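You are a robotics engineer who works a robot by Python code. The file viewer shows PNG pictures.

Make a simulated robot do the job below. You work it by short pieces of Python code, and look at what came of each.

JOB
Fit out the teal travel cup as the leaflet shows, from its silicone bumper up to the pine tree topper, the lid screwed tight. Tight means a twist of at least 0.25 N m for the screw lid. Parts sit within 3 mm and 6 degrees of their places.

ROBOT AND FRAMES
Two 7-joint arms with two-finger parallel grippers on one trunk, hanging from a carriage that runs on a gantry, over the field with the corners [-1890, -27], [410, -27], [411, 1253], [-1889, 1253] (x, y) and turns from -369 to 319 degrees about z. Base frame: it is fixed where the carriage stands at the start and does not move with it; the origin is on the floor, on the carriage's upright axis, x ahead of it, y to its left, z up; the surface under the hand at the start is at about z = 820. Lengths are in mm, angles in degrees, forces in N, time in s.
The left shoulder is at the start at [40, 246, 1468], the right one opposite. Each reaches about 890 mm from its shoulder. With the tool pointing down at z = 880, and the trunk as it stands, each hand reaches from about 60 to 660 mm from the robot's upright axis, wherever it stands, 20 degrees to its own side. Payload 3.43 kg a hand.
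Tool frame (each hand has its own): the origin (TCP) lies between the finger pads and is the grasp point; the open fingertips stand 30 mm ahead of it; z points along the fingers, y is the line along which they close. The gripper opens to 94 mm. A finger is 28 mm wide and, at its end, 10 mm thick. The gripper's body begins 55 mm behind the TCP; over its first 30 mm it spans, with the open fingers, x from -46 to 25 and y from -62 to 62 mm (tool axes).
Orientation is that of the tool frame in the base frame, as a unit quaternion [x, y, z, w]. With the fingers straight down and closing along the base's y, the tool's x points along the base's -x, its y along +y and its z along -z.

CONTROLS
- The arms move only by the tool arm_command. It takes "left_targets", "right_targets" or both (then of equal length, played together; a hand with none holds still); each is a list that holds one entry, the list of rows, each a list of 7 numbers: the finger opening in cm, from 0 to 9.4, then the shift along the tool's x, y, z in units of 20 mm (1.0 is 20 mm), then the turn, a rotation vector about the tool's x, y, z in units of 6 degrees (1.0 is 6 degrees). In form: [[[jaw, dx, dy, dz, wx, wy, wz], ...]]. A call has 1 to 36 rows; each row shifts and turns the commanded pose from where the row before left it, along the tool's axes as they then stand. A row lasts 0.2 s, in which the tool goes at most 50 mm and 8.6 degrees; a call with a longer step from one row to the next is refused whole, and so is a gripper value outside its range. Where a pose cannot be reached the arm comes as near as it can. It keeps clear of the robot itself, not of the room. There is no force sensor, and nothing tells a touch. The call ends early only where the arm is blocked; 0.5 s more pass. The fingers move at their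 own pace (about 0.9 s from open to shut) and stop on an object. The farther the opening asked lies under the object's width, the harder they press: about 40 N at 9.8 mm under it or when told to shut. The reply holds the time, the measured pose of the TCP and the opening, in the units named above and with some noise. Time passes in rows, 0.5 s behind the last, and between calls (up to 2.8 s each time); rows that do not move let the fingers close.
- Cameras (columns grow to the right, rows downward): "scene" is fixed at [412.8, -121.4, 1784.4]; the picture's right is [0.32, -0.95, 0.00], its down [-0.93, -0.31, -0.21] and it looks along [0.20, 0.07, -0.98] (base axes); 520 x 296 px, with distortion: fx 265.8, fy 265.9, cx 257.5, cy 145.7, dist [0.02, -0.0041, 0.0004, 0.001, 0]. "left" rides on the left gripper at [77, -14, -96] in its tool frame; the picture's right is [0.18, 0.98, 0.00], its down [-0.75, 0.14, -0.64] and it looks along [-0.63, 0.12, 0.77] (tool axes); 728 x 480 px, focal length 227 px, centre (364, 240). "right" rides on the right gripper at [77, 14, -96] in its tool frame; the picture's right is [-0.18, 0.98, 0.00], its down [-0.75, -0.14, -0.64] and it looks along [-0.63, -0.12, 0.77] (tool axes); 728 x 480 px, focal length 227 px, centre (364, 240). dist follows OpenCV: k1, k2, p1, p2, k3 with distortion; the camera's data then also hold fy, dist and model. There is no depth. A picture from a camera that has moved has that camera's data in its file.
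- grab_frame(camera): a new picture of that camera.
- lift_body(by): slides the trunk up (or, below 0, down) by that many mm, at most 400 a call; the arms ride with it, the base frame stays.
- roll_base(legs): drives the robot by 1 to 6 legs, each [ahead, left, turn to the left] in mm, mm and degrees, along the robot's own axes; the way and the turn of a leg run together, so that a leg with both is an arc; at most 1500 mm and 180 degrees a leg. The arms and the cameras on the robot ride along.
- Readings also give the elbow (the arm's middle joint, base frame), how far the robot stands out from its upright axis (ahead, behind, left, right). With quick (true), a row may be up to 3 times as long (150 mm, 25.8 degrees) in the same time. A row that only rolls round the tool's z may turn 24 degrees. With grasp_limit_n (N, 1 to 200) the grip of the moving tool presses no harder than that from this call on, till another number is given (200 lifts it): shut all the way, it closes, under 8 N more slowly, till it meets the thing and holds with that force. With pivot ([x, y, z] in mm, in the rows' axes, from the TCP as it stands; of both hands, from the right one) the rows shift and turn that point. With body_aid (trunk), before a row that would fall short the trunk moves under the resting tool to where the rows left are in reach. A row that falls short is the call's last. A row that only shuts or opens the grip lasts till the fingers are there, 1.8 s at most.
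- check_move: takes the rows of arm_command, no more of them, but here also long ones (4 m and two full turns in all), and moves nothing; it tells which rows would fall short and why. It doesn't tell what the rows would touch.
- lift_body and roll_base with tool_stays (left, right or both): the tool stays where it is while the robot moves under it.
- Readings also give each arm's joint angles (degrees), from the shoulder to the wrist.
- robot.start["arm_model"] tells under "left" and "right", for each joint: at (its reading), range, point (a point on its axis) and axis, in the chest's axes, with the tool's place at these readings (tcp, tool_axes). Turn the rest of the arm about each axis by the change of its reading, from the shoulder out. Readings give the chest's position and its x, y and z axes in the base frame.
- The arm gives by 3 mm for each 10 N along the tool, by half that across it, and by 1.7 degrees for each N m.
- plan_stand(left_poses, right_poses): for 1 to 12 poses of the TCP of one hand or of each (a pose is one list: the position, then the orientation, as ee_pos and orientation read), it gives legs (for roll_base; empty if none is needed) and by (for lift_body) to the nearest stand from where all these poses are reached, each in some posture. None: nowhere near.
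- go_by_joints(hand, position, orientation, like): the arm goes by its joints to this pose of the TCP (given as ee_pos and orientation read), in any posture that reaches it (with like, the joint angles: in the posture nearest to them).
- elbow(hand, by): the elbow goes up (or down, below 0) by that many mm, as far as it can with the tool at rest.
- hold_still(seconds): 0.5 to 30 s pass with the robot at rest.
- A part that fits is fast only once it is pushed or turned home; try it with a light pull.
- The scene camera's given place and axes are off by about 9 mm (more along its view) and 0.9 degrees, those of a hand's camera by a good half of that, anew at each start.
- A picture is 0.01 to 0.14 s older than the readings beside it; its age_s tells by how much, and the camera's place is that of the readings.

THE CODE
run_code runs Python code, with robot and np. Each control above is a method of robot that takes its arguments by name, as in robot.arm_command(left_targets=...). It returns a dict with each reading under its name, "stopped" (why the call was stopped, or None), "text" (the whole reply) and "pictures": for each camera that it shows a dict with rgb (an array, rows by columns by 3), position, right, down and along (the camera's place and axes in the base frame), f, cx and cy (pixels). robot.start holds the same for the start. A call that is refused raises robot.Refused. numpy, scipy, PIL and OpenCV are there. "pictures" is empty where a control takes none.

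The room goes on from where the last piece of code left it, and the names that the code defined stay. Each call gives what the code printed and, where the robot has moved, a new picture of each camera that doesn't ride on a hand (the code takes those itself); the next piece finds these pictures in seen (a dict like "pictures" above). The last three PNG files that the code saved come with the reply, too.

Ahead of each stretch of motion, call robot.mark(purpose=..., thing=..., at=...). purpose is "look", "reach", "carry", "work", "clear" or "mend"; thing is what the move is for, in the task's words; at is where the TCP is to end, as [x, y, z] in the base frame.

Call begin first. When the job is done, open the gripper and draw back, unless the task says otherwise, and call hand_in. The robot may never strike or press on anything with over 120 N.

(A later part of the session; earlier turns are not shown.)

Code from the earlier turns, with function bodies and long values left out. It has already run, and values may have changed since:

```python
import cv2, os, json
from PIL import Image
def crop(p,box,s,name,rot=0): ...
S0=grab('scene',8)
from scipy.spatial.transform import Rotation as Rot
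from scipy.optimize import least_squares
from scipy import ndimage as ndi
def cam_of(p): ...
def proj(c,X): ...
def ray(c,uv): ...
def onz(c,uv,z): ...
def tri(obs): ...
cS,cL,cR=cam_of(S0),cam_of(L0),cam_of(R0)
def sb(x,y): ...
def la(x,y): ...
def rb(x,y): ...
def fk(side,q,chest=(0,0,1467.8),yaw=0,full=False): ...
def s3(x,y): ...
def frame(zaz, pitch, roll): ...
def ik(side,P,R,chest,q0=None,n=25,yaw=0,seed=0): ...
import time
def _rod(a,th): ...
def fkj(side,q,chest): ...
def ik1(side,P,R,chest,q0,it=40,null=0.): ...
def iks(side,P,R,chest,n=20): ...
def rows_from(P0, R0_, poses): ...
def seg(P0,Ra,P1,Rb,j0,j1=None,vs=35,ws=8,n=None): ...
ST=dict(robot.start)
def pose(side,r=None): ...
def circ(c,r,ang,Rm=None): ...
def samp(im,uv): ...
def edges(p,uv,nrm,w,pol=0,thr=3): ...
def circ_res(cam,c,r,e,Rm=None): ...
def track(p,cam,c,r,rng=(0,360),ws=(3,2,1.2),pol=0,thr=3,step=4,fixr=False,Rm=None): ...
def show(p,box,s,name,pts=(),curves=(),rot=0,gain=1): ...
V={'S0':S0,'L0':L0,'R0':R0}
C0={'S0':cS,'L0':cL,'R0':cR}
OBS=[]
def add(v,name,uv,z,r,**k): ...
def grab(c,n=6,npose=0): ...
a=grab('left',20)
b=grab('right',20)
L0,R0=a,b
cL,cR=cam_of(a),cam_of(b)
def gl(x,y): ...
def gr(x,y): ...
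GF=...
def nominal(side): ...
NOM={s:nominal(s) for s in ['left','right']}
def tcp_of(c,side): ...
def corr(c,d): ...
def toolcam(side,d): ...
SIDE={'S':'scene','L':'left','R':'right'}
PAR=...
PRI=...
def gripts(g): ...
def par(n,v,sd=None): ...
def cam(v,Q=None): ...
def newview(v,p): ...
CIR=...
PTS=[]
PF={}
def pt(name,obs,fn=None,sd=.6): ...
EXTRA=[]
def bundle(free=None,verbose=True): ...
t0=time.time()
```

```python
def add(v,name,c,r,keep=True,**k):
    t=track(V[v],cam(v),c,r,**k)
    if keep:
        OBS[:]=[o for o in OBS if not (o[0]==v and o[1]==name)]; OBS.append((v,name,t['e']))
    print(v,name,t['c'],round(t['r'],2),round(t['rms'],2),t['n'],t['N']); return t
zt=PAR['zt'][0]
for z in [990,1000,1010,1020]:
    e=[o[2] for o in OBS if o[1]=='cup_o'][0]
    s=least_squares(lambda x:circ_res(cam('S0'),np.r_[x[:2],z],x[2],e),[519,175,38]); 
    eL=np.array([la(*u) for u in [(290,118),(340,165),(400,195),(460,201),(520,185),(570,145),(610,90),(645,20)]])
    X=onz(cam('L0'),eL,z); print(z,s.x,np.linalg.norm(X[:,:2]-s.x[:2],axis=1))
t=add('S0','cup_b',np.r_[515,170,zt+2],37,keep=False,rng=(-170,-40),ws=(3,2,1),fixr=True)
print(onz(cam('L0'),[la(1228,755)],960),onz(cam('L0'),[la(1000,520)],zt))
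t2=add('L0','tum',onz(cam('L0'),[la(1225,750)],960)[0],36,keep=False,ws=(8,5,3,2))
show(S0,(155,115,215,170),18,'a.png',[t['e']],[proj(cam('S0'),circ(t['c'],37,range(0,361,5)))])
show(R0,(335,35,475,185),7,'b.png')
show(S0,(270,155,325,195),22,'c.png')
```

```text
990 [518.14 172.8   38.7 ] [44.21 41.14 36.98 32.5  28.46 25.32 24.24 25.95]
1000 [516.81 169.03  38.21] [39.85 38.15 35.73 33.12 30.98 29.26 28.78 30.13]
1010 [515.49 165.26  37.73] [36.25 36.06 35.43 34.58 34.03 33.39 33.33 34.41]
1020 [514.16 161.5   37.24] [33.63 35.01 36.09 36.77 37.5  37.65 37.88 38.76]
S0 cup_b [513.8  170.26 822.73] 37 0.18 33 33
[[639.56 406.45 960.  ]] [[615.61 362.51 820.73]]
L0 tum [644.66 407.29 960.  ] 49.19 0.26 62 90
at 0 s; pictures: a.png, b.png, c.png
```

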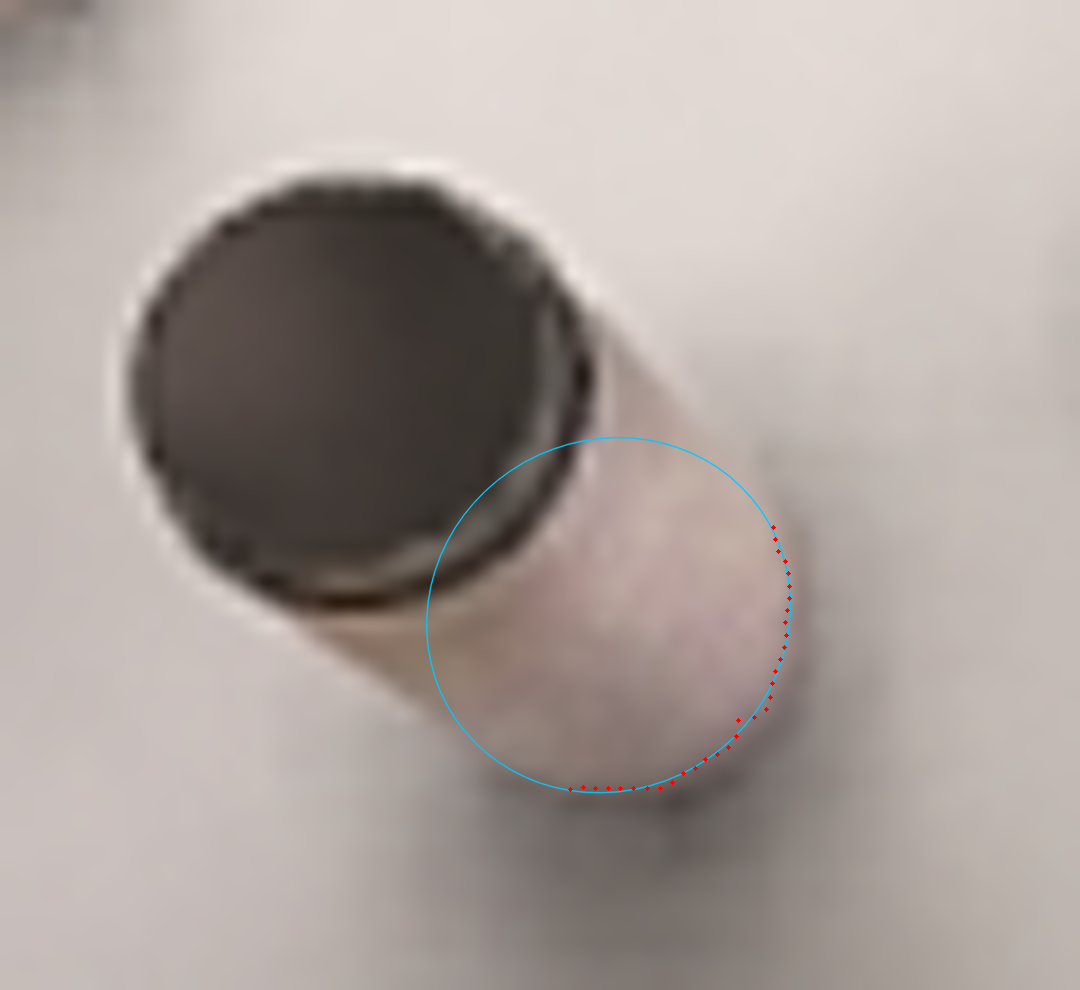

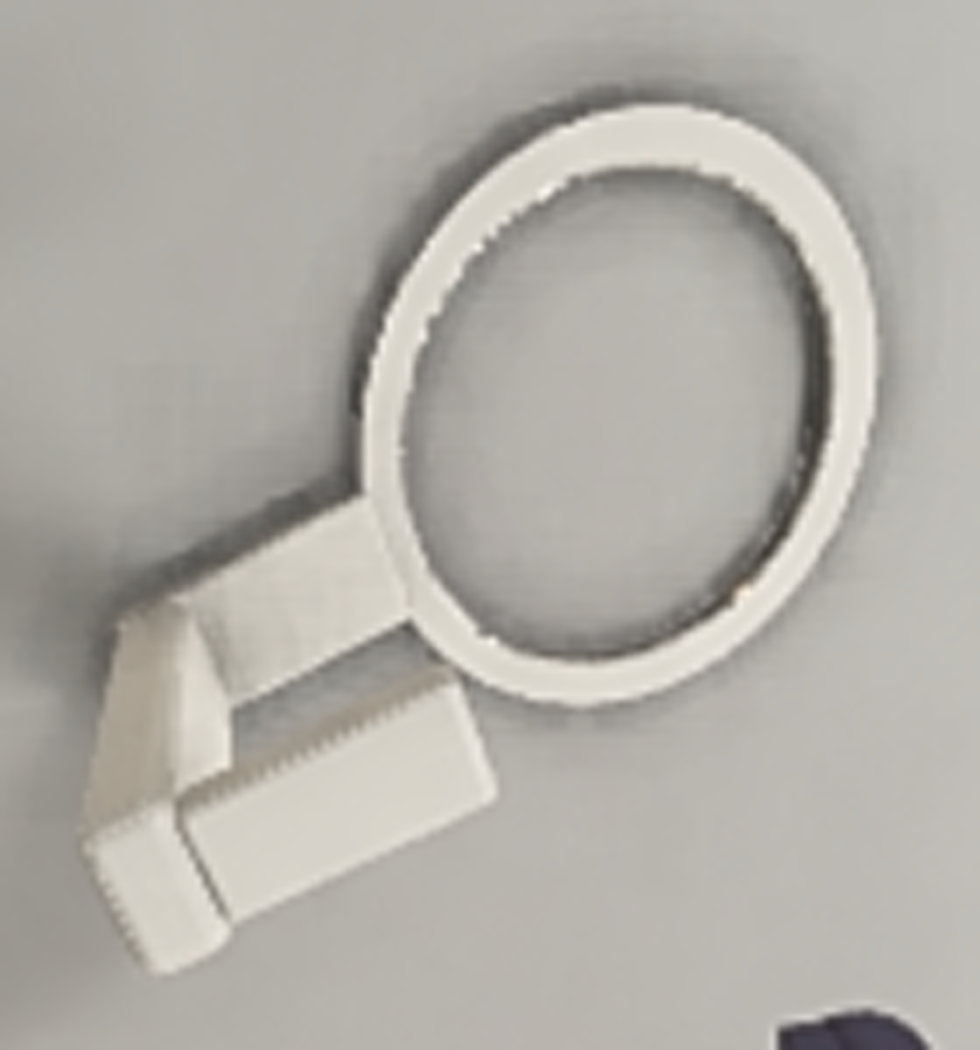

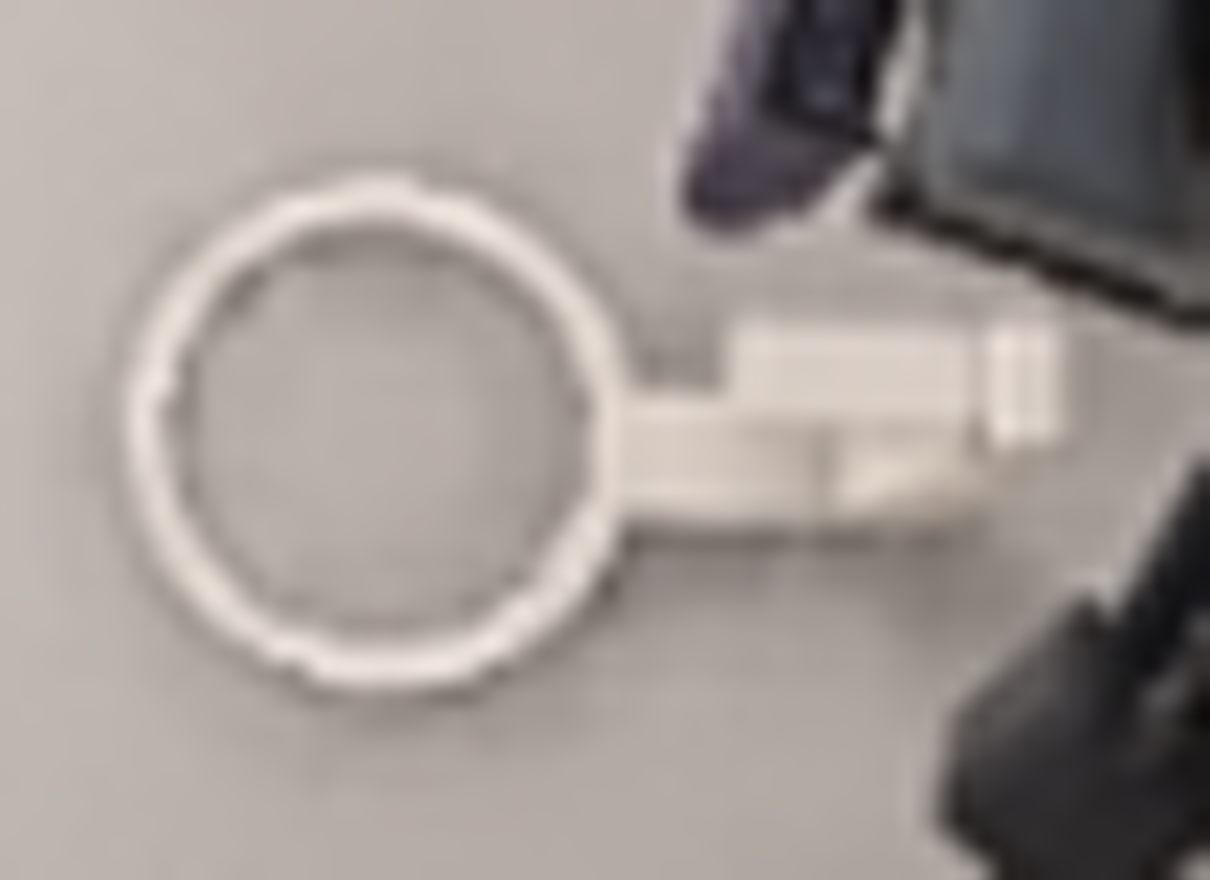

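```python
def cr(x0,y0,s): return lambda x,y:(x0+(x+.5)/s-.5,y0+(y+.5)/s-.5)
a=cr(335,35,7); b=cr(270,155,22)
par('hd',[-72,40,72,84,10,9,85],[20,20,20,20,5,5,30])  # dir, stub in, bar in, bar out, half width bar, half width arm, height
def hp(iu,sw,iw,iz,dz=0):
    def f(Q):
        h=Q['hd']; th=np.radians(h[0]); u=np.array([np.cos(th),np.sin(th),0]); w=np.array([-np.sin(th),np.cos(th),0])
        U=h[iu] if isinstance(iu,int) else iu(Q)
        return np.r_[Q['ring'],Q['zt']]+u*U+w*sw*h[iw]+np.array([0,0,(h[6] if iz else Q['ring_d'][0])+dz])
    return f
pt('h1',[('R0',a(85,843))],hp(3,-1,4,1)); pt('h2',[('R0',a(170,803))],hp(2,-1,4,1))
pt('h3',[('R0',a(232,932))],hp(2,1,4,1)); pt('h4',[('R0',a(160,980))],hp(3,1,4,1))
pt('h5',[('R0',a(458,683))],hp(1,-1,5,1)); pt('h6',[('R0',a(498,797))],hp(1,1,5,1))
pt('h7',[('R0',a(178,597))],hp(2,-1,4,0)); pt('h8',[('R0',a(120,622))],hp(3,-1,4,0),sd=1.5)
ro=lambda Q:np.sqrt(Q['ring_d'][1]**2-Q['hd'][5]**2)
pt('h9',[('R0',a(362,497))],hp(ro,-1,5,0)); pt('h10',[('R0',a(412,620))],hp(ro,1,5,0))
pt('h11',[('S0',b(1025,382))],hp(lambda Q:(Q['hd'][2]+Q['hd'][3])/2,0,4,1),sd=.3); pt('h12',[('S0',b(728,372))],hp(1,0,4,1),sd=.3)
PTS[:]=[p for p in PTS if not (p[1] in('collar','tip','bL','bR'))]
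for k in ['p_collar','p_tip','bR','bL']: PAR.pop(k)
PRI['ring_d']=(np.array([6,41.5,34.8]),np.array([1.5,5,5]))
bundle()
```

```text
code12:15: RuntimeWarning: invalid value encountered in sqrt
  ro=lambda Q:np.sqrt(Q['ring_d'][1]**2-Q['hd'][5]**2)
scene [ 1.2   4.2   3.87 -0.05  0.77 -1.03] +- [5.31 5.16 3.38 0.31 0.32 0.2 ]
left [ 4.41 -0.09  4.76 -0.75  0.52 -0.19] +- [0.37 0.78 1.85 0.3  0.17 0.09]
right [-1.71 -3.63  4.32  0.42 -0.11 -0.45] +- [0.39 0.78 1.85 0.29 0.15 0.1 ]
grip [ 24.6   38.66  21.18 -62.77  23.72  46.74 -54.19  23.75  46.31 -72.55  13.35   0.54] +- [1.13 1.04 0.57 1.24 1.21 1.3  1.23 1.21 1.24 1.33 0.33 0.62]
nL0 [ 0.13 -0.04  0.11 -0.   -0.    0.  ] +- [0.69 0.69 0.68 0.05 0.05 0.05]
nR0 [-0.09  0.06 -0.02  0.01  0.   -0.  ] +- [0.68 0.69 0.66 0.05 0.05 0.05]
zt [818.7] +- [2.28]
ring [ 543.61 -205.35] +- [1.57 0.84]
ring_d [ 5.6  41.35 34.59] +- [1.42 0.28 0.24]
lid [691.87  36.32] +- [1.87 0.89]
lid_d [14.5  38.52  5.87] +- [1.92 0.18 0.58]
seal [694.94 -77.  ] +- [1.94 0.91]
seal_d [ 9.52 33.76] +- [1.95 0.26]
bump [493.68 -46.72] +- [1.58 1.34]
bump_d [30.18 41.04] +- [2.11 0.39]
p_strawL [778.1   46.29 841.82] +- [3.73 3.49 4.21]
p_strawR [ 779.68 -196.95  840.84] +- [2.56 1.45 2.83]
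hd [-74.06  37.83  74.39  85.55   9.61   8.   113.57] +- [0.46 0.58 0.7  0.81 0.39 0.69 2.77]
grip left 0.55; grip right 0.32; S0 ring_o 0.12; S0 ring_i 0.14; R0 ring_o 0.14; R0 ring_i 0.23; S0 lid_o 0.33; L0 lid_o 0.28; R0 lid_o 0.25; S0 seal_o 0.18; L0 seal_o 0.13; R0 seal_o 0.19; S0 bump_o 0.38; R0 bump_o 0.31; S0 hole 0.14; L0 hole 0.21; R0 hole 0.03; S0 strawL 0.12; R0 strawL 0.05; S0 strawR 0.43; R0 strawR 0.25; L0 strawR 0.15; R0 h1 0.06; R0 h2 0.41; R0 h3 0.89; R0 h4 0.40; R0 h5 1.22; R0 h6 0.41; R0 h7 0.40; R0 h8 0.91; R0 h9 1.29; R0 h10 1.99; S0 h11 0.20; S0 h12 0.15
at 0 s; pictures: none, as the robot has not moved
```

```python
B=np.array([150,130,0.]); CH=np.array([0,0,1467.8])+B
def down(xaz): return frame(xaz,90,0)   # fingers down, camera at azimuth xaz
tests=[('left','cup pick',(514,168,875),frame(-60,15,0)),('left','cup hold',(494,-47,878),frame(-75,15,0)),
('right','handle',(555,-285,866),frame(16,10,0)),('right','handle on',(414,-57,968),frame(90,-10,180)),('right','handle over',(414,-57,1010),frame(90,-10,180)),
('right','seal',(695,-77,852),down(180)),('right','lid',(692,36,852),down(180)),('right','screw',(494,-47,1045),down(180)),('right','screw',(494,-47,1085),down(180))]
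for s,n,P,R in tests:
    o=iks(s,P,R,CH,12); print(n,len(o))
    for m,q,pts in o[:1]+o[len(o)//2:len(o)//2+1]: print('   ',np.round(q),'elbow',np.round(pts[3]),'j5',np.round(pts[4]))
```

```text
cup pick 11
    [  19.   33.  -88.   74.   22.   22. -143.] elbow [ 290.  535. 1184.] j5 [375. 374. 966.]
    [  -0.   27.  -48.   75.  -14.   23. -171.] elbow [ 211.  507. 1154.] j5 [387. 378. 972.]
cup hold 10
    [  29.    6. -102.   55.   18.   19. -138.] elbow [ 351.  379. 1168.] j5 [413. 190. 965.]
    [  17.    5.  -72.   56.   -9.   20. -167.] elbow [ 299.  378. 1146.] j5 [424. 190. 972.]
handle 12
    [  -7.   39.  -42.   56.   35.   37. -126.] elbow [ 179. -312. 1190.] j5 [ 310. -315.  937.]
    [ -15.   27.   -4.   60.  -11.   41. -163.] elbow [ 143. -271. 1168.] j5 [ 323. -336.  957.]
handle on 7
    [  25.   49. -102.   71.   41.   74.   54.] elbow [ 288. -350. 1241.] j5 [ 353. -273.  974.]
    [ 13.  38. -52.  56. -83.  67. -39.] elbow [ 272. -306. 1198.] j5 [ 460. -283.  985.]
handle over 7
    [  9.  55. -61.  84. -31.  70.   5.] elbow [ 239. -377. 1254.] j5 [ 407. -284. 1044.]
    [  43.   44. -136.   73.   80.   58.   78.] elbow [ 348. -338. 1263.] j5 [ 349. -288.  983.]
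seal 9
    [ 36.  10. -28.  37. -48. -57.  62.] elbow [ 411. -160. 1213.] j5 [ 664. -135. 1084.]
    [ 25.   1.  -7.  49. -14. -73.  19.] elbow [ 362. -120. 1174.] j5 [ 624. -102. 1065.]
lid 9
    [ 34.  -2. -25.  36. -30. -66.  50.] elbow [ 403.  -89. 1204.] j5 [ 646.  -19. 1074.]
    [ 57. -18. 105.  12.  52.  15. -94.] elbow [ 462.  -42. 1278.] j5 [ 690.   16. 1118.]
screw 3
    [  -7.   13.  -24.  123.   24. -113.    3.] elbow [ 178. -180. 1134.] j5 [ 422.  -51. 1205.]
    [ 63.  43. -88. 118. -84. -25. 164.] elbow [ 432. -322. 1346.] j5 [ 526.  -56. 1306.]
screw 3
    [ 73.  43. -93. 123. -84. -19. 169.] elbow [ 447. -325. 1387.] j5 [ 519.  -52. 1349.]
    [ 73.  43. -93. 123. -84. -19. 169.] elbow [ 446. -325. 1387.] j5 [ 519.  -52. 1349.]
at 0 s; pictures: none, as the robot has not moved
```

```python
def upd(r):
    global ST
    ST=dict(r); 
    print('t',r.get('time_s'),'stopped',r['stopped'])
    for s in ['left','right']:
        print(s,r[s+'_ee_pos'],r[s+'_orientation'],'w',r[s+'_gripper_width'],'q',r[s+'_joint angles'],'elb',r[s+'_elbow'])
    print('chest',r['chest position'],r['robot x, y, heading'])
    ex=[k for k in r if k not in robot.start]
    if ex: print({k:r[k] for k in ex})
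    return r
robot.mark(purpose='reach',thing='teal travel cup',at=[754,391,1121])
r=upd(robot.roll_base(legs=[[140,180,0]]))
print(r['text'])
newview('L1',grab('left',8)); newview('R1',grab('right',8)); newview('S1',grab('scene',8))
show(V['L1'],(0,0,728,480),2,'a.png',rot=180); show(V['R1'],(0,0,728,480),2,'b.png',rot=180)
```

```text
t 2.0 stopped None
left [753.7, 386.3, 1120.2] [0.001, 1.0, 0.0, -0.001] w 93.9 q [38.9, -7.6, 12.8, 70.4, -38.8, -112.4, 31.2] elb [415.2, 384.3, 1223.8]
right [709.0, -99.9, 1039.1] [-0.001, 1.0, 0.0, 0.0] w 93.8 q [28.1, -2.5, 15.9, 75.0, -39.8, -105.1, 25.8] elb [367.8, -64.9, 1182.3]
chest [139.5, 177.3, 1467.8] [138.6, 175.0, -0.2]
time_s: 2.0
left_ee_pos: [753.7, 386.3, 1120.2]
left_orientation: [0.001, 1.0, 0.0, -0.001]
left_gripper_width: 93.9
left_joint angles: [38.9, -7.6, 12.8, 70.4, -38.8, -112.4, 31.2]
left_elbow: [415.2, 384.3, 1223.8]
right_ee_pos: [709.0, -99.9, 1039.1]
right_orientation: [-0.001, 1.0, 0.0, 0.0]
right_gripper_width: 93.8
right_joint angles: [28.1, -2.5, 15.9, 75.0, -39.8, -105.1, 25.8]
right_elbow: [367.8, -64.9, 1182.3]
trunk travel left (down, up): [-781.0, 0.0]
robot x, y, heading: [138.6, 175.0, -0.2]
stands out: [667.0, 94.0, 311.0, 363.0]
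chest position: [139.5, 177.3, 1467.8]
chest axes: [[1.0, -0.0023, 0.0], [0.0023, 1.0, 0.0], [0.0, 0.0, 1.0]]
at 2 s; pictures: scene, a.png, b.png
```

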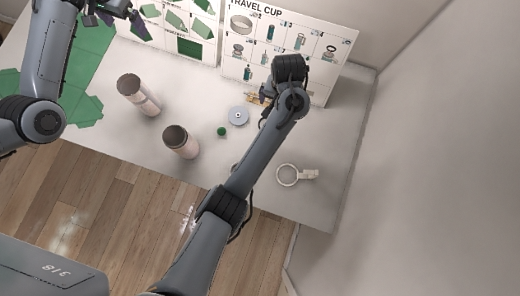

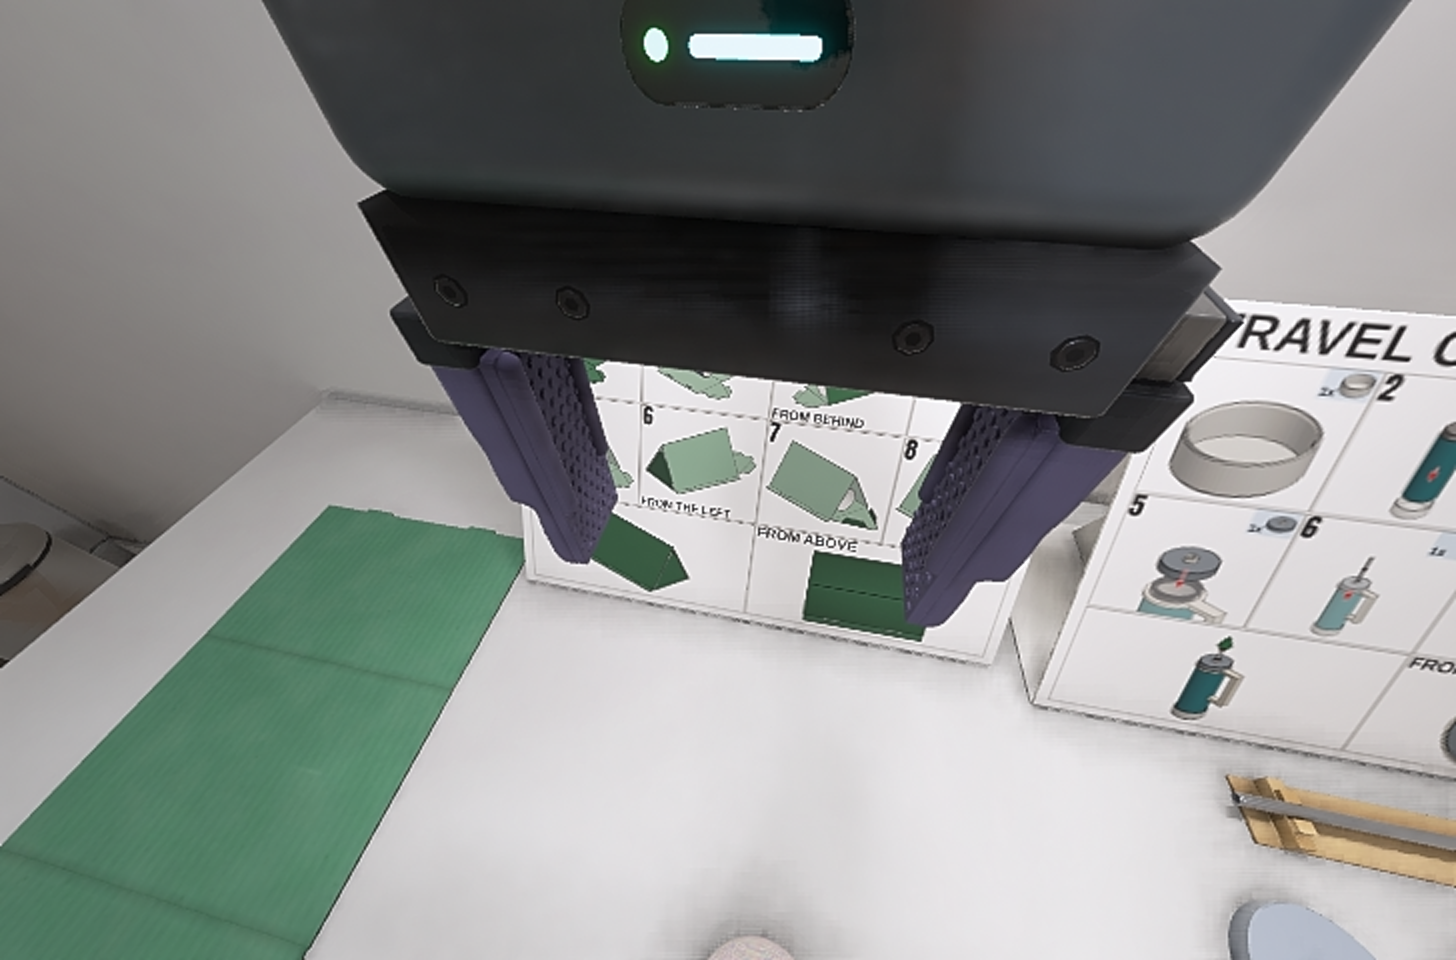

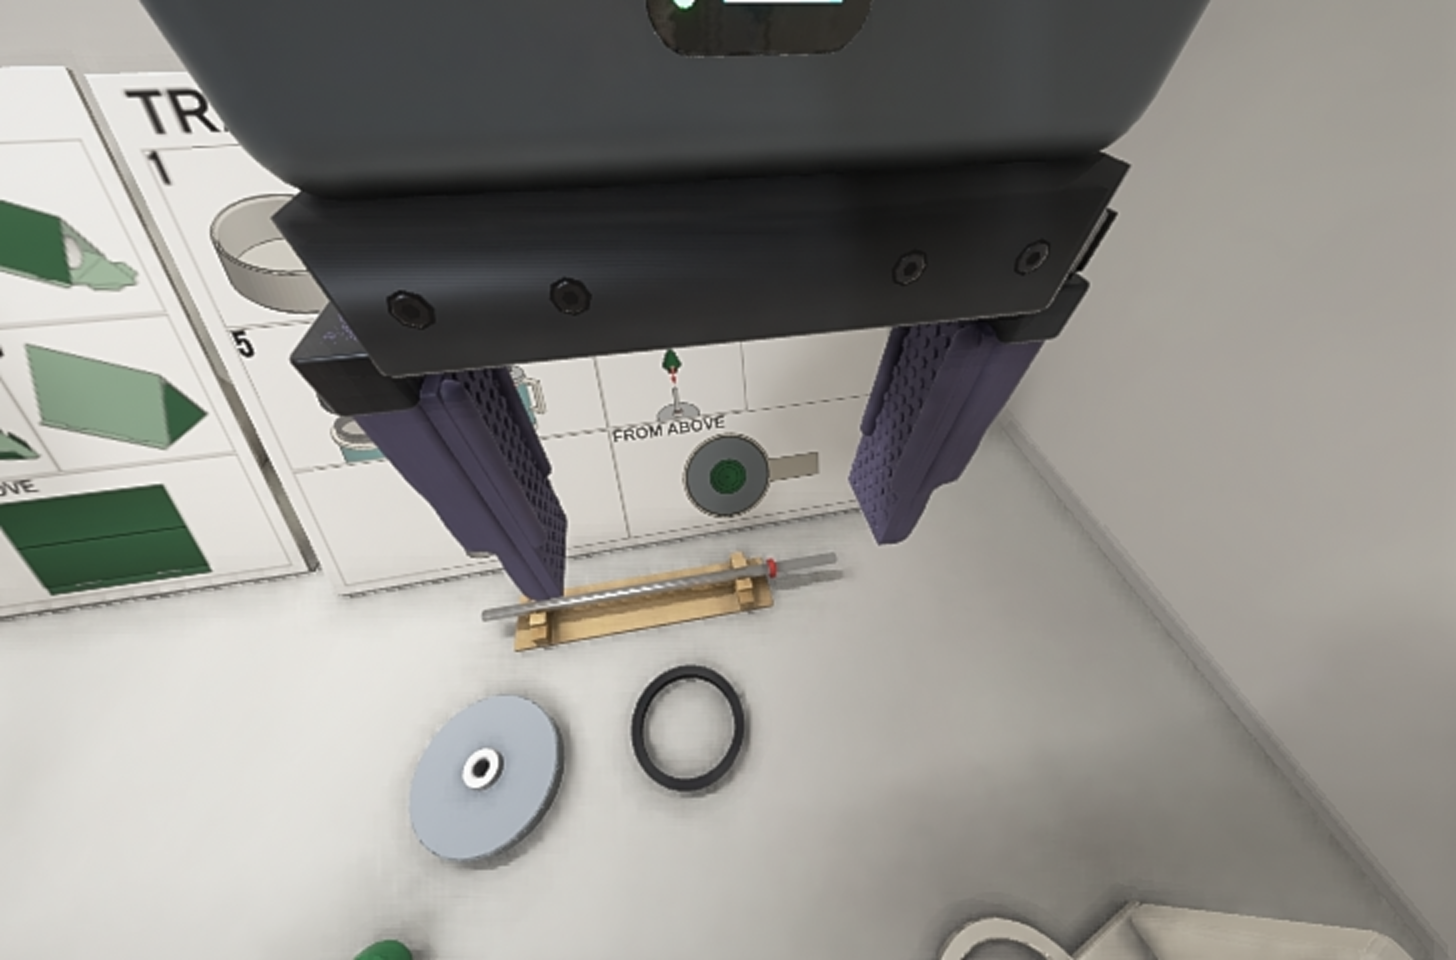

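```python
def auto(v,name,**k):
    cc=CIR[name](PAR); return add(v,name,cc[0],cc[1],**k)
auto('R1','lid_o'); auto('R1','seal_o',pol=1); auto('S1','ring_o',pol=-1,rng=(-40,260),ws=(1.5,1)); auto('S1','ring_i',pol=1,ws=(1.5,1))
auto('L1','lid_o',rng=(-20,110))
show(V['R1'],(290,40,535,215),6,'a.png',[e for v,n,e in OBS if v=='R1'],gain=1.2)
show(V['L1'],(0,40,220,340),5,'b.png',rot=180)
show(V['R1'],(340,250,450,310),12,'c.png',rot=180)
```

```text
R1 lid_o [691.47  36.65 833.2 ] 38.1 0.38 76 90
R1 seal_o [695.09 -76.06 828.22] 33.42 0.14 90 90
S1 ring_o [ 543.24 -205.54  824.29] 41.22 0.11 75 75
S1 ring_i [ 543.33 -205.66  824.29] 34.84 0.15 90 90
L1 lid_o [692.4   37.93 833.2 ] 38.24 0.23 18 33
at 2 s; pictures: a.png, b.png, c.png
```

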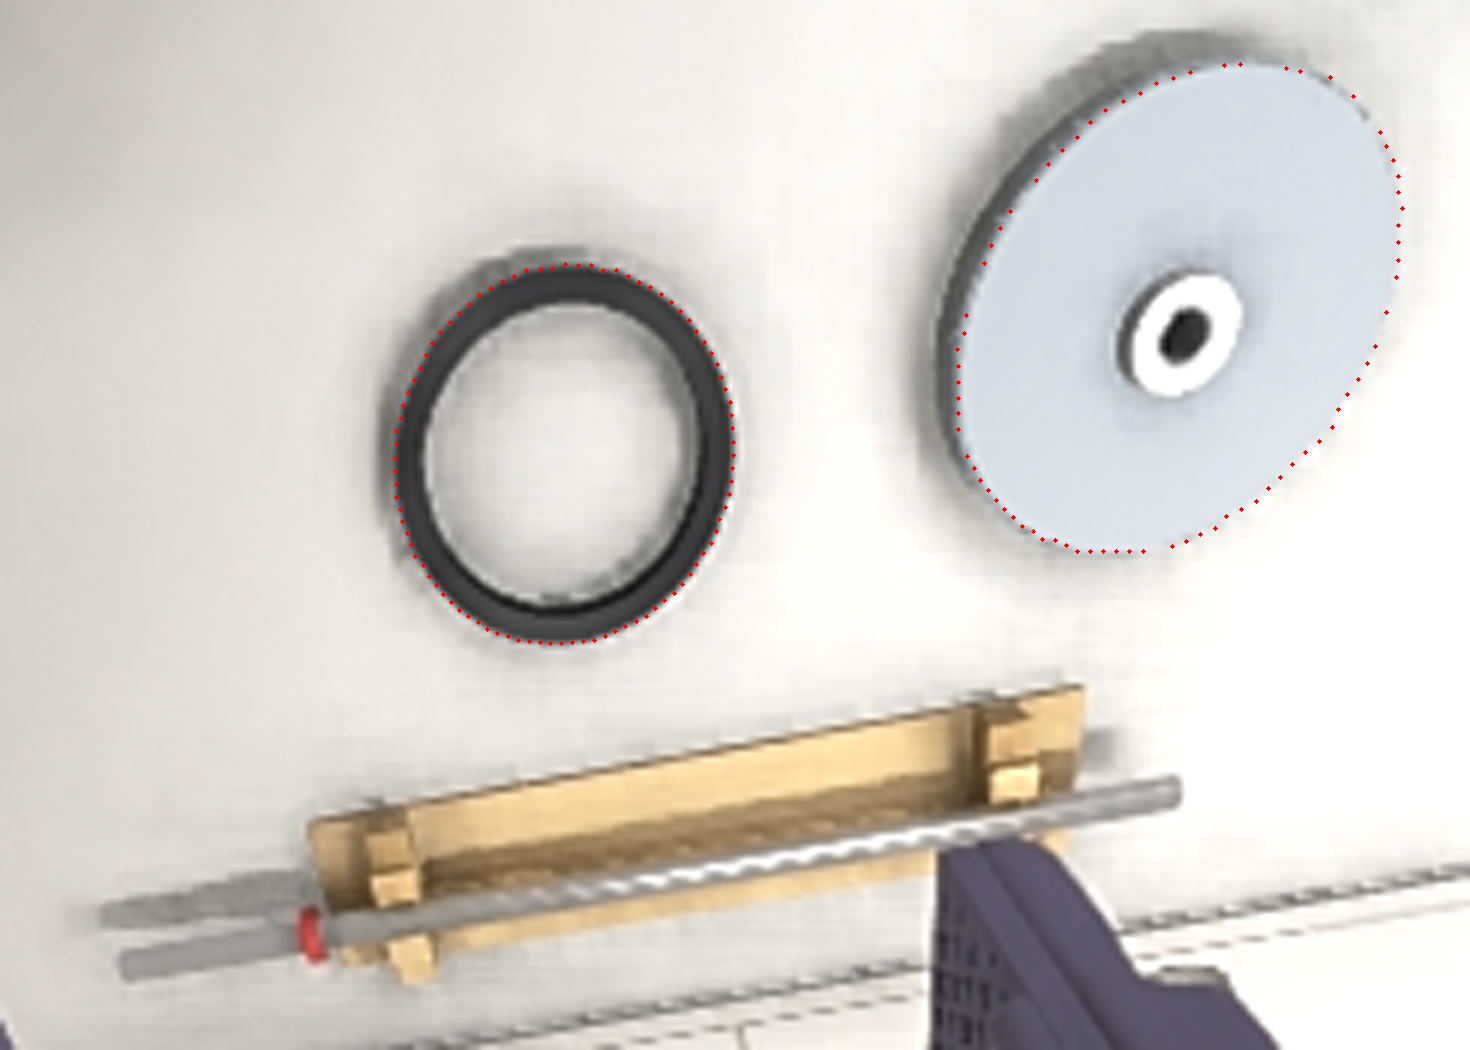

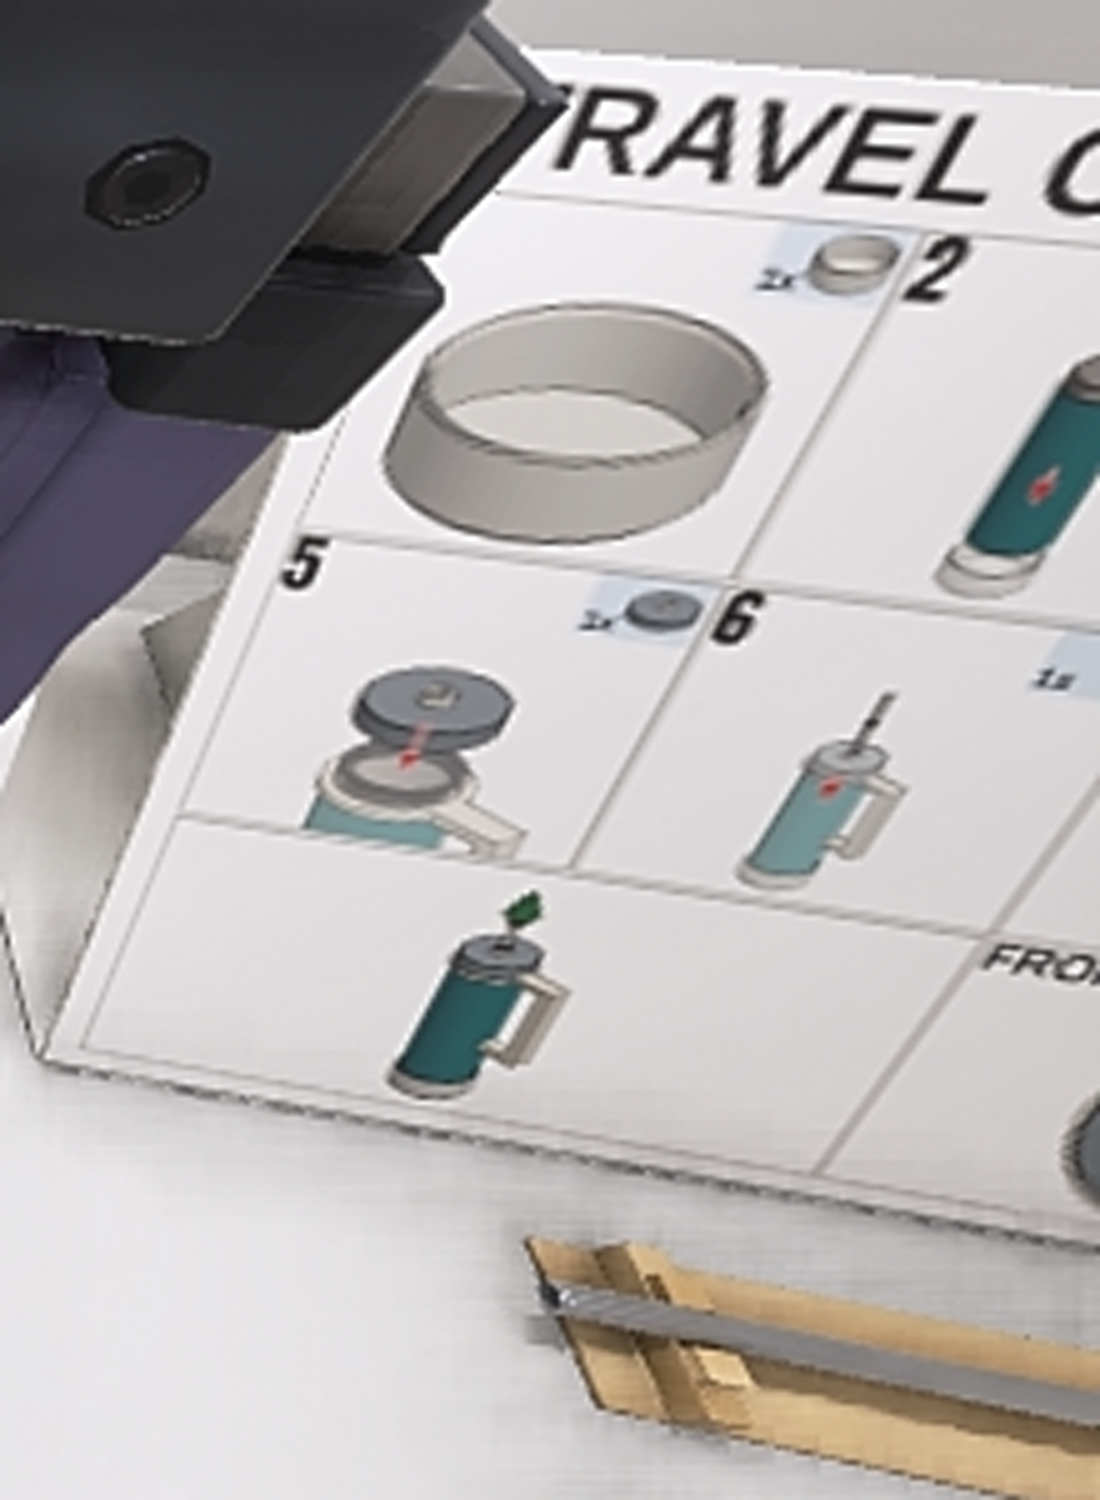

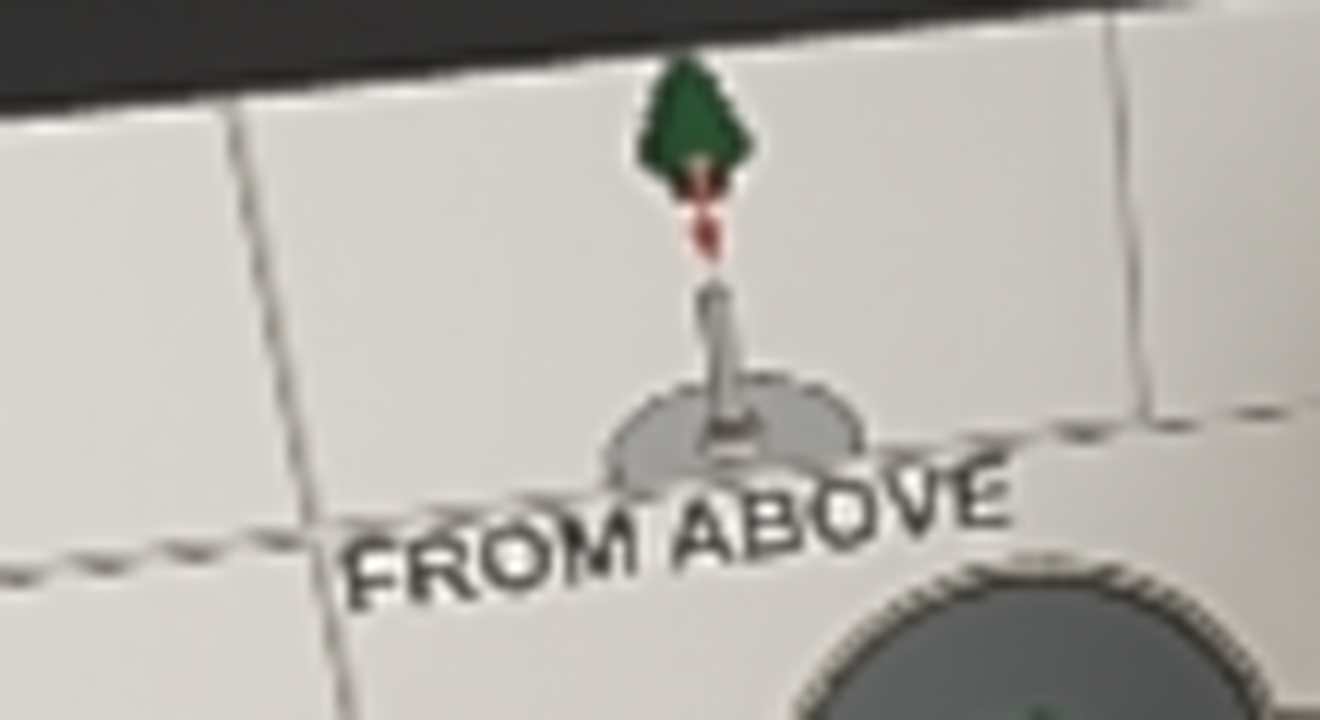

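```python
a=cr(290,40,6)
pt('hole',[('R1',a(1186,335))],sd=.4); pt('strawL',[('R1',a(1181,790))]); pt('strawR',[('R1',a(120,967))])
pt('strawL',[('L1',(220-(547+.5)/5-.5,340-(1295+.5)/5-.5))],sd=.8)
CIR['grom']=lambda Q:(np.r_[Q['lid'],Q['zt']+Q['lid_d'][0]+Q['lid_d'][2]],Q['grom'][0]); par('grom',[10,4.3],[3,2])
CIR['hole']=lambda Q:(np.r_[Q['lid'],Q['zt']+Q['lid_d'][0]+Q['lid_d'][2]],Q['grom'][1])
auto('R1','grom',pol=-1,step=15,ws=(2,1)); auto('R1','hole',pol=1,step=15,ws=(2,1))
bundle()
e=[o[2] for o in OBS if o[1]=='cup_o'][0]
for z in [1000,1005,1010,1015]:
    s=least_squares(lambda x:circ_res(cam('S0'),np.r_[x[:2],z],x[2],e),[519,175,38]); 
    X=onz(cam('L0'),eL,z); print(z,s.x,np.linalg.norm(X[:,:2]-s.x[:2],axis=1))
t=add('S1','cup_b',np.r_[514,168,821],37,keep=False,rng=(-170,-40),ws=(3,2,1),fixr=True)
for z in [980,1000,1020]:
    print(z,onz(cam('S1'),[(128.5,84)],z),onz(cam('L0'),[la(1225,750)],z))
```

```text
R1 grom [691.63  36.67 839.08] 9.1 0.12 24 24
R1 hole [691.54  36.51 839.08] 4.34 0.16 24 24
scene [ 0.98  4.88  2.97  0.    0.76 -1.01] +- [5.15 5.2  3.04 0.31 0.3  0.18]
left [ 4.13  0.07  4.72 -0.68  0.66 -0.22] +- [0.32 0.67 1.89 0.24 0.14 0.08]
right [-1.47 -3.54  4.29  0.44 -0.2  -0.43] +- [0.34 0.67 1.89 0.25 0.12 0.08]
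grip [ 24.08  39.    21.37 -62.59  23.43  46.96 -54.09  23.41  46.56 -72.52  13.35   0.56] +- [1.06 0.99 0.55 1.27 1.18 1.27 1.26 1.16 1.21 1.37 0.33 0.63]
nL0 [ 0.34  0.26 -0.18  0.01 -0.01  0.01] +- [0.65 0.62 0.66 0.05 0.05 0.05]
nR0 [-0.27  0.17 -0.19  0.    0.01  0.01] +- [0.64 0.65 0.65 0.05 0.05 0.05]
zt [817.78] +- [2.31]
ring [ 543.48 -205.25] +- [1.4  0.74]
ring_d [ 5.56 41.44 34.68] +- [1.41 0.24 0.21]
lid [692.26  36.95] +- [1.5  0.66]
lid_d [14.07 38.48  5.82] +- [1.79 0.13 0.39]
seal [695.63 -76.49] +- [1.52 0.69]
seal_d [ 9.03 33.71] +- [1.8  0.16]
bump [493.63 -46.22] +- [1.37 1.23]
bump_d [30.14 41.1 ] +- [2.01 0.38]
p_strawL [781.42  49.17 838.07] +- [1.7  0.9  2.14]
p_strawR [ 781.13 -196.73  838.86] +- [1.93 1.2  2.56]
hd [-74.07  37.83  74.48  85.65   9.64   8.03 113.98] +- [0.46 0.57 0.69 0.77 0.39 0.7  2.65]
nL1 [-0.19 -0.11  0.07 -0.01  0.01 -0.01] +- [0.62 0.65 0.66 0.05 0.05 0.05]
nR1 [ 0.18 -0.29  0.52 -0.   -0.01 -0.02] +- [0.59 0.58 0.72 0.05 0.05 0.05]
grom [9.15 4.37] +- [0.13 0.13]
grip left 0.55; grip right 0.33; S0 ring_o 0.11; S0 ring_i 0.14; R0 ring_o 0.14; R0 ring_i 0.23; S0 lid_o 0.33; L0 lid_o 0.28; R0 lid_o 0.26; S0 seal_o 0.22; L0 seal_o 0.13; R0 seal_o 0.16; S0 bump_o 0.38; R0 bump_o 0.32; R1 lid_o 0.39; R1 seal_o 0.14; S1 ring_o 0.13; S1 ring_i 0.20; L1 lid_o 0.24; R1 grom 0.13; R1 hole 0.18; S0 hole 0.14; L0 hole 0.18; R0 hole 0.12; S0 strawL 0.41; R0 strawL 0.19; S0 strawR 0.35; R0 strawR 0.29; L0 strawR 0.15; R0 h1 0.05; R0 h2 0.43; R0 h3 0.89; R0 h4 0.38; R0 h5 1.27; R0 h6 0.42; R0 h7 0.46; R0 h8 0.96; R0 h9 1.30; R0 h10 1.96; S0 h11 0.20; S0 h12 0.15; R1 hole 0.16; R1 strawL 0.06; R1 strawR 0.09; L1 strawL 0.28
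1000 [514.32 163.65  37.89] [37.97 37.39 36.29 34.98 34.03 33.11 32.92 34.06]
1005 [513.65 161.81  37.65] [36.44 36.62 36.4  35.9  35.66 35.18 35.16 36.18]
1010 [512.98 159.97  37.41] [35.15 36.11 36.73 36.99 37.37 37.28 37.4  38.31]
1015 [512.3  158.13  37.17] [34.15 35.87 37.28 38.24 39.16 39.4  39.64 40.46]
S1 cup_b [512.76 164.64 821.  ] 37 0.16 33 33
980 [[626.98 376.03 980.  ]] [[628.12 385.18 980.  ]]
1000 [[ 621.54  363.54 1000.  ]] [[ 620.56  369.51 1000.  ]]
1020 [[ 616.1   351.06 1020.  ]] [[ 613.    353.83 1020.  ]]
at 2 s; pictures: none, as the robot has not moved
```

```python
def boxpts(lo,hi,n=(3,3,3)):
    g=np.meshgrid(*[np.linspace(lo[i],hi[i],n[i]) for i in range(3)]); return np.stack([x.ravel() for x in g],1)
def handpts(side,jaw):
    s=-1 if side=='left' else 1; h=jaw/2; L=[]
    for sg in (1,-1):
        L.append(boxpts((-14,sg*h,5),(14,sg*(h+10),30),(2,2,3))); L.append(boxpts((-16,sg*h,-55),(16,sg*(h+20),0),(2,2,5)))
    L.append(boxpts((-46,-62,-85),(25,62,-55),(3,7,2))); L.append(boxpts((-48,-55,-135),(40,55,-85),(3,5,3)))
    L.append(boxpts((57,14*s-22,-122),(100,14*s+22,-80),(3,3,3)))
    return np.vstack(L)
WORLD={'cup':(514,167,38,1020),'tumbler':(622,372,44,1010),'bumper':(494,-47,42,850),'tree':(613,76,18,875),'lid':(692,36,39,840),'ring':(543,-205,42,826),'bar':(565,-282,13,934),'stub':(558,-256,20,934)}
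def clear_pts(X,rad=0,skip=()):
    out={'wall':(X[:,1]+412-rad).min(),'table':np.linalg.norm(np.stack([np.maximum(398-X[:,0],0),np.maximum(X[:,2]-819,0)],1),axis=1).min()-rad,
         'board':np.linalg.norm(np.stack([np.maximum(((828+(X[:,2]-819)*.53)-X[:,0])*.88,0),np.maximum(X[:,2]-1090,0)],1),axis=1).min()-rad}
    for n,(x,y,r,z) in WORLD.items():
        if n in skip: continue
        dr=np.hypot(X[:,0]-x,X[:,1]-y)-r; dz=X[:,2]-z
        out[n]=(np.hypot(np.maximum(dr,0),np.maximum(dz,0))+np.minimum(np.maximum(dr,dz),0)).min()-rad
    return out
def clearance(side,ps,q0=None,skip=(),chest=None,pr=True,lim=60):
    best={}; q=np.array(q0 if q0 is not None else ST[side+'_joint angles'],float); chest=np.array(ST['chest position']) if chest is None else chest; qs=[]
    for i,(P,R,j) in enumerate(ps):
        q,e,pts=ik1(side,P,R,chest,q,null=2); qs.append((q,e,pts[3]))
        for nm,X,rad in [('hand',handpts(side,j)@R.T+P,0),('wrist',np.array([P-R[:,2]*135,P-R[:,2]*190]),52),('arm',np.vstack([np.linspace(pts[3],pts[4],8),np.linspace(pts[4],pts[5],3)]),55)]:
            for k,v in clear_pts(X,rad,skip).items():
                if v<best.get((nm,k),(1e9,))[0]: best[(nm,k)]=(v,i)
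    if pr: print(side,'; '.join(f'{a}-{b} {v:.0f}@{i}' for (a,b),(v,i) in sorted(best.items(),key=lambda kv:kv[1][0]) if v<lim))
    return qs
from scipy.interpolate import CubicSpline, PchipInterpolator
def resample(fn,vs=40,ws=8.0,n=None,ease=True):
    # fn(s)->(P,R,jaw), s in 0..1 ; even rows within the limits, eased at both ends
    S=np.linspace(0,1,301); F=[fn(s) for s in S]
    c=[0]
    for (P0,Ra,_),(P1,Rb,_) in zip(F[:-1],F[1:]):
        c.append(c[-1]+max(np.linalg.norm(P1-P0)/vs,np.degrees(np.linalg.norm(cv2.Rodrigues(Ra.T@Rb)[0]))/ws,1e-6))
    c=np.array(c); N=n or int(np.ceil(c[-1]+(1 if ease and c[-1]>2 else 0)))
    w=np.ones(N)
    if ease and N>3: w[0]=w[-1]=.5
    u=np.cumsum(w)/w.sum()*c[-1]
    return [fn(float(np.interp(x,c,S))) for x in u]
def apr_path(keys):
    # keys: (s, x,y,z, az,pitch,roll, jaw)
    K=np.array(keys,float); f=PchipInterpolator(K[:,0],K[:,1:])
    def fn(s):
        v=f(s); return v[:3],frame(*v[3:6]),float(v[6])
    return fn
def chk(**k):
    r=robot.check_move(**k); print('CHECK:',r['text'][:600]); return r
CMD={s:pose(s) for s in ['left','right']}
CMD['left']=(np.array([753.5,387,1120.2]),frame(-.13,90,-180)); CMD['right']=(np.array([709,-99.6,1039.6]),frame(-.13,90,-180))
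Pl,Rl=CMD['left']; Pr,Rr=CMD['right']
fl=apr_path([(0,*Pl,-.13,90,-180,94),(.25,735,385,1100,-3,65,-170,94),(.5,650,345,1095,-20,40,-110,94),(.75,540,290,1075,-45,22,-45,94),(1,462,262,1010,-60,15,0,94)])
psl=resample(fl); print(len(psl)); qs=clearance('left',psl)
for q,e,el in qs[::3]+qs[-1:]: print(np.round(q),round(e,1),np.round(el))
chk(left_targets=[rows_from(Pl,Rl,psl)])
for sg in (1,-1):
    fr=apr_path([(0,*Pr,-.13,90,-180*sg,94),(.25,690,-130,1030,3,65,-170*sg,90),(.5,620,-200,1020,10,42,-110*sg,80),(.75,530,-270,1000,16,22,-45*sg,70),(1,480,-305,930,16,10,0,60)])
    psr=resample(fr); print(len(psr)); qs=clearance('right',psr)
    for q,e,el in qs[::3]+qs[-1:]: print(np.round(q),round(e,1),np.round(el))
    chk(right_targets=[rows_from(Pr,Rr,psr)])
```

```text
32
left hand-tumbler 17@17; hand-cup 35@28
[  36.   -7.   11.   74.  -38. -109.   30.] 0.0 [ 403.  388. 1213.]
[ 21.  -1.   4.  92. -43. -90.  27.] 0.0 [ 332.  419. 1164.]
[ 14.   8.  -3. 102. -48. -75.  21.] 0.0 [ 290.  471. 1150.]
[ 10.  23. -15. 109. -44. -63.  13.] 0.0 [ 266.  547. 1163.]
[  8.  36. -26. 115. -30. -52.  -6.] 0.0 [ 249.  610. 1192.]
[  6.  44. -35. 119. -15. -43. -29.] 0.0 [ 233.  647. 1217.]
[  4.  50. -42. 121.  -5. -33. -53.] 0.0 [ 220.  669. 1235.]
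[  3.  53. -47. 122.   1. -22. -77.] 0.0 [ 211.  682. 1249.]
[   2.   56.  -53.  121.    5.  -12. -100.] 0.0 [ 207.  690. 1258.]
[   3.   57.  -60.  118.    8.   -2. -123.] 0.0 [ 208.  692. 1261.]
[   7.   56.  -70.  112.   10.    9. -147.] 0.0 [ 216.  687. 1256.]
[   9.   55.  -73.  110.   12.   10. -151.] 0.0 [ 221.  686. 1255.]
CHECK: every row is in reach
26
right arm-wall -26@25; wrist-wall 3@25; hand-wall 14@24; hand-stub 17@18; hand-bar 33@16
[  26.   -2.   15.   79.  -39. -102.   25.] 0.0 [ 353.  -66. 1175.]
[ 10.   2.  16.  96. -39. -78.  32.] 0.0 [ 265.  -89. 1139.]
[  2.  -3.  26. 102. -41. -65.  44.] 0.0 [ 221.  -67. 1130.]
[ -1.  -5.  37. 103. -52. -55.  66.] 0.0 [ 201.  -56. 1129.]
[ -5.  -3.  43. 103. -59. -40.  91.] 0.0 [ 171.  -74. 1128.]
[-11.   2.  46. 100. -63. -24. 115.] 0.0 [ 137. -101. 1132.]
[-15.   5.  49.  94. -65.  -9. 135.] 0.0 [ 113. -121. 1138.]
[-16.   7.  52.  85. -67.   2. 150.] 0.0 [ 106. -132. 1142.]
[-14.  11.  53.  65. -72.  14. 160.] 0.0 [ 120. -158. 1145.]
[-13.  13.  53.  60. -73.  16. 160.] 0.0 [ 126. -167. 1146.]
CHECK: every row is in reach
29
right arm-wall 0@28; wrist-wall 3@28; hand-wall 15@28; hand-bar 17@21; hand-stub 17@20
[  26.   -2.   15.   78.  -40. -102.   25.] 0.0 [ 353.  -66. 1175.]
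[ 12.   3.  15.  93. -46. -80.  20.] 0.0 [ 279.  -97. 1144.]
[  2.  15.  11. 100. -49. -61.  11.] 0.0 [ 224. -163. 1144.]
[ -6.  27.   7. 104. -42. -45.  -5.] 0.0 [ 178. -224. 1165.]
[-15.  35.   6. 106. -32. -32. -26.] 0.0 [ 137. -265. 1193.]
[-25.  40.   6. 106. -23. -17. -49.] 0.0 [ 100. -290. 1221.]
[-33.  43.   8. 104. -15.  -3. -71.] 0.0 [  73. -305. 1247.]
[-39.  45.   7. 100.  -7.  11. -93.] 0.0 [  57. -313. 1265.]
[ -40.   47.    1.   92.    4.   24. -114.] 0.0 [  55. -316. 1269.]
[ -33.   47.  -13.   77.   19.   38. -130.] 0.0 [  77. -310. 1251.]
[ -30.   46.  -17.   74.   23.   40. -132.] 0.0 [  85. -308. 1245.]
CHECK: every row is in reach
at 2 s; pictures: scene
```

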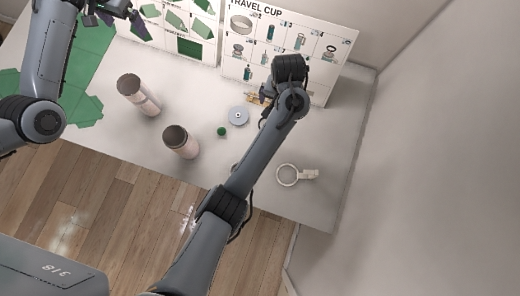

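```python
show(V['S1'],(265,130,385,296),7,'a.png',gain=1.4)
zt=PAR['zt'][0]
print(onz(cam('R0'),[(192,3),(199,3),(277,195),(282,195)],zt))
print(onz(cam('S1'),[(333,231),(355,157),(376,70),(140,163)],zt))
print(onz(cam('S1'),[(300,225),(285,268),(294,225)],0))
```

```text
[[ 426.92 -419.91  817.78]
 [ 428.14 -413.27  817.78]
 [ 634.67 -425.92  817.78]
 [ 636.04 -418.34  817.78]]
[[ 410.22 -417.61  817.78]
 [ 687.88 -423.13  817.78]
 [1052.91 -410.73  817.78]
 [ 405.74  308.62  817.78]]
[[ 375.88 -456.59    0.  ]
 [ 100.29 -444.27    0.  ]
 [ 363.05 -420.1     0.  ]]
at 2 s; pictures: a.png
```

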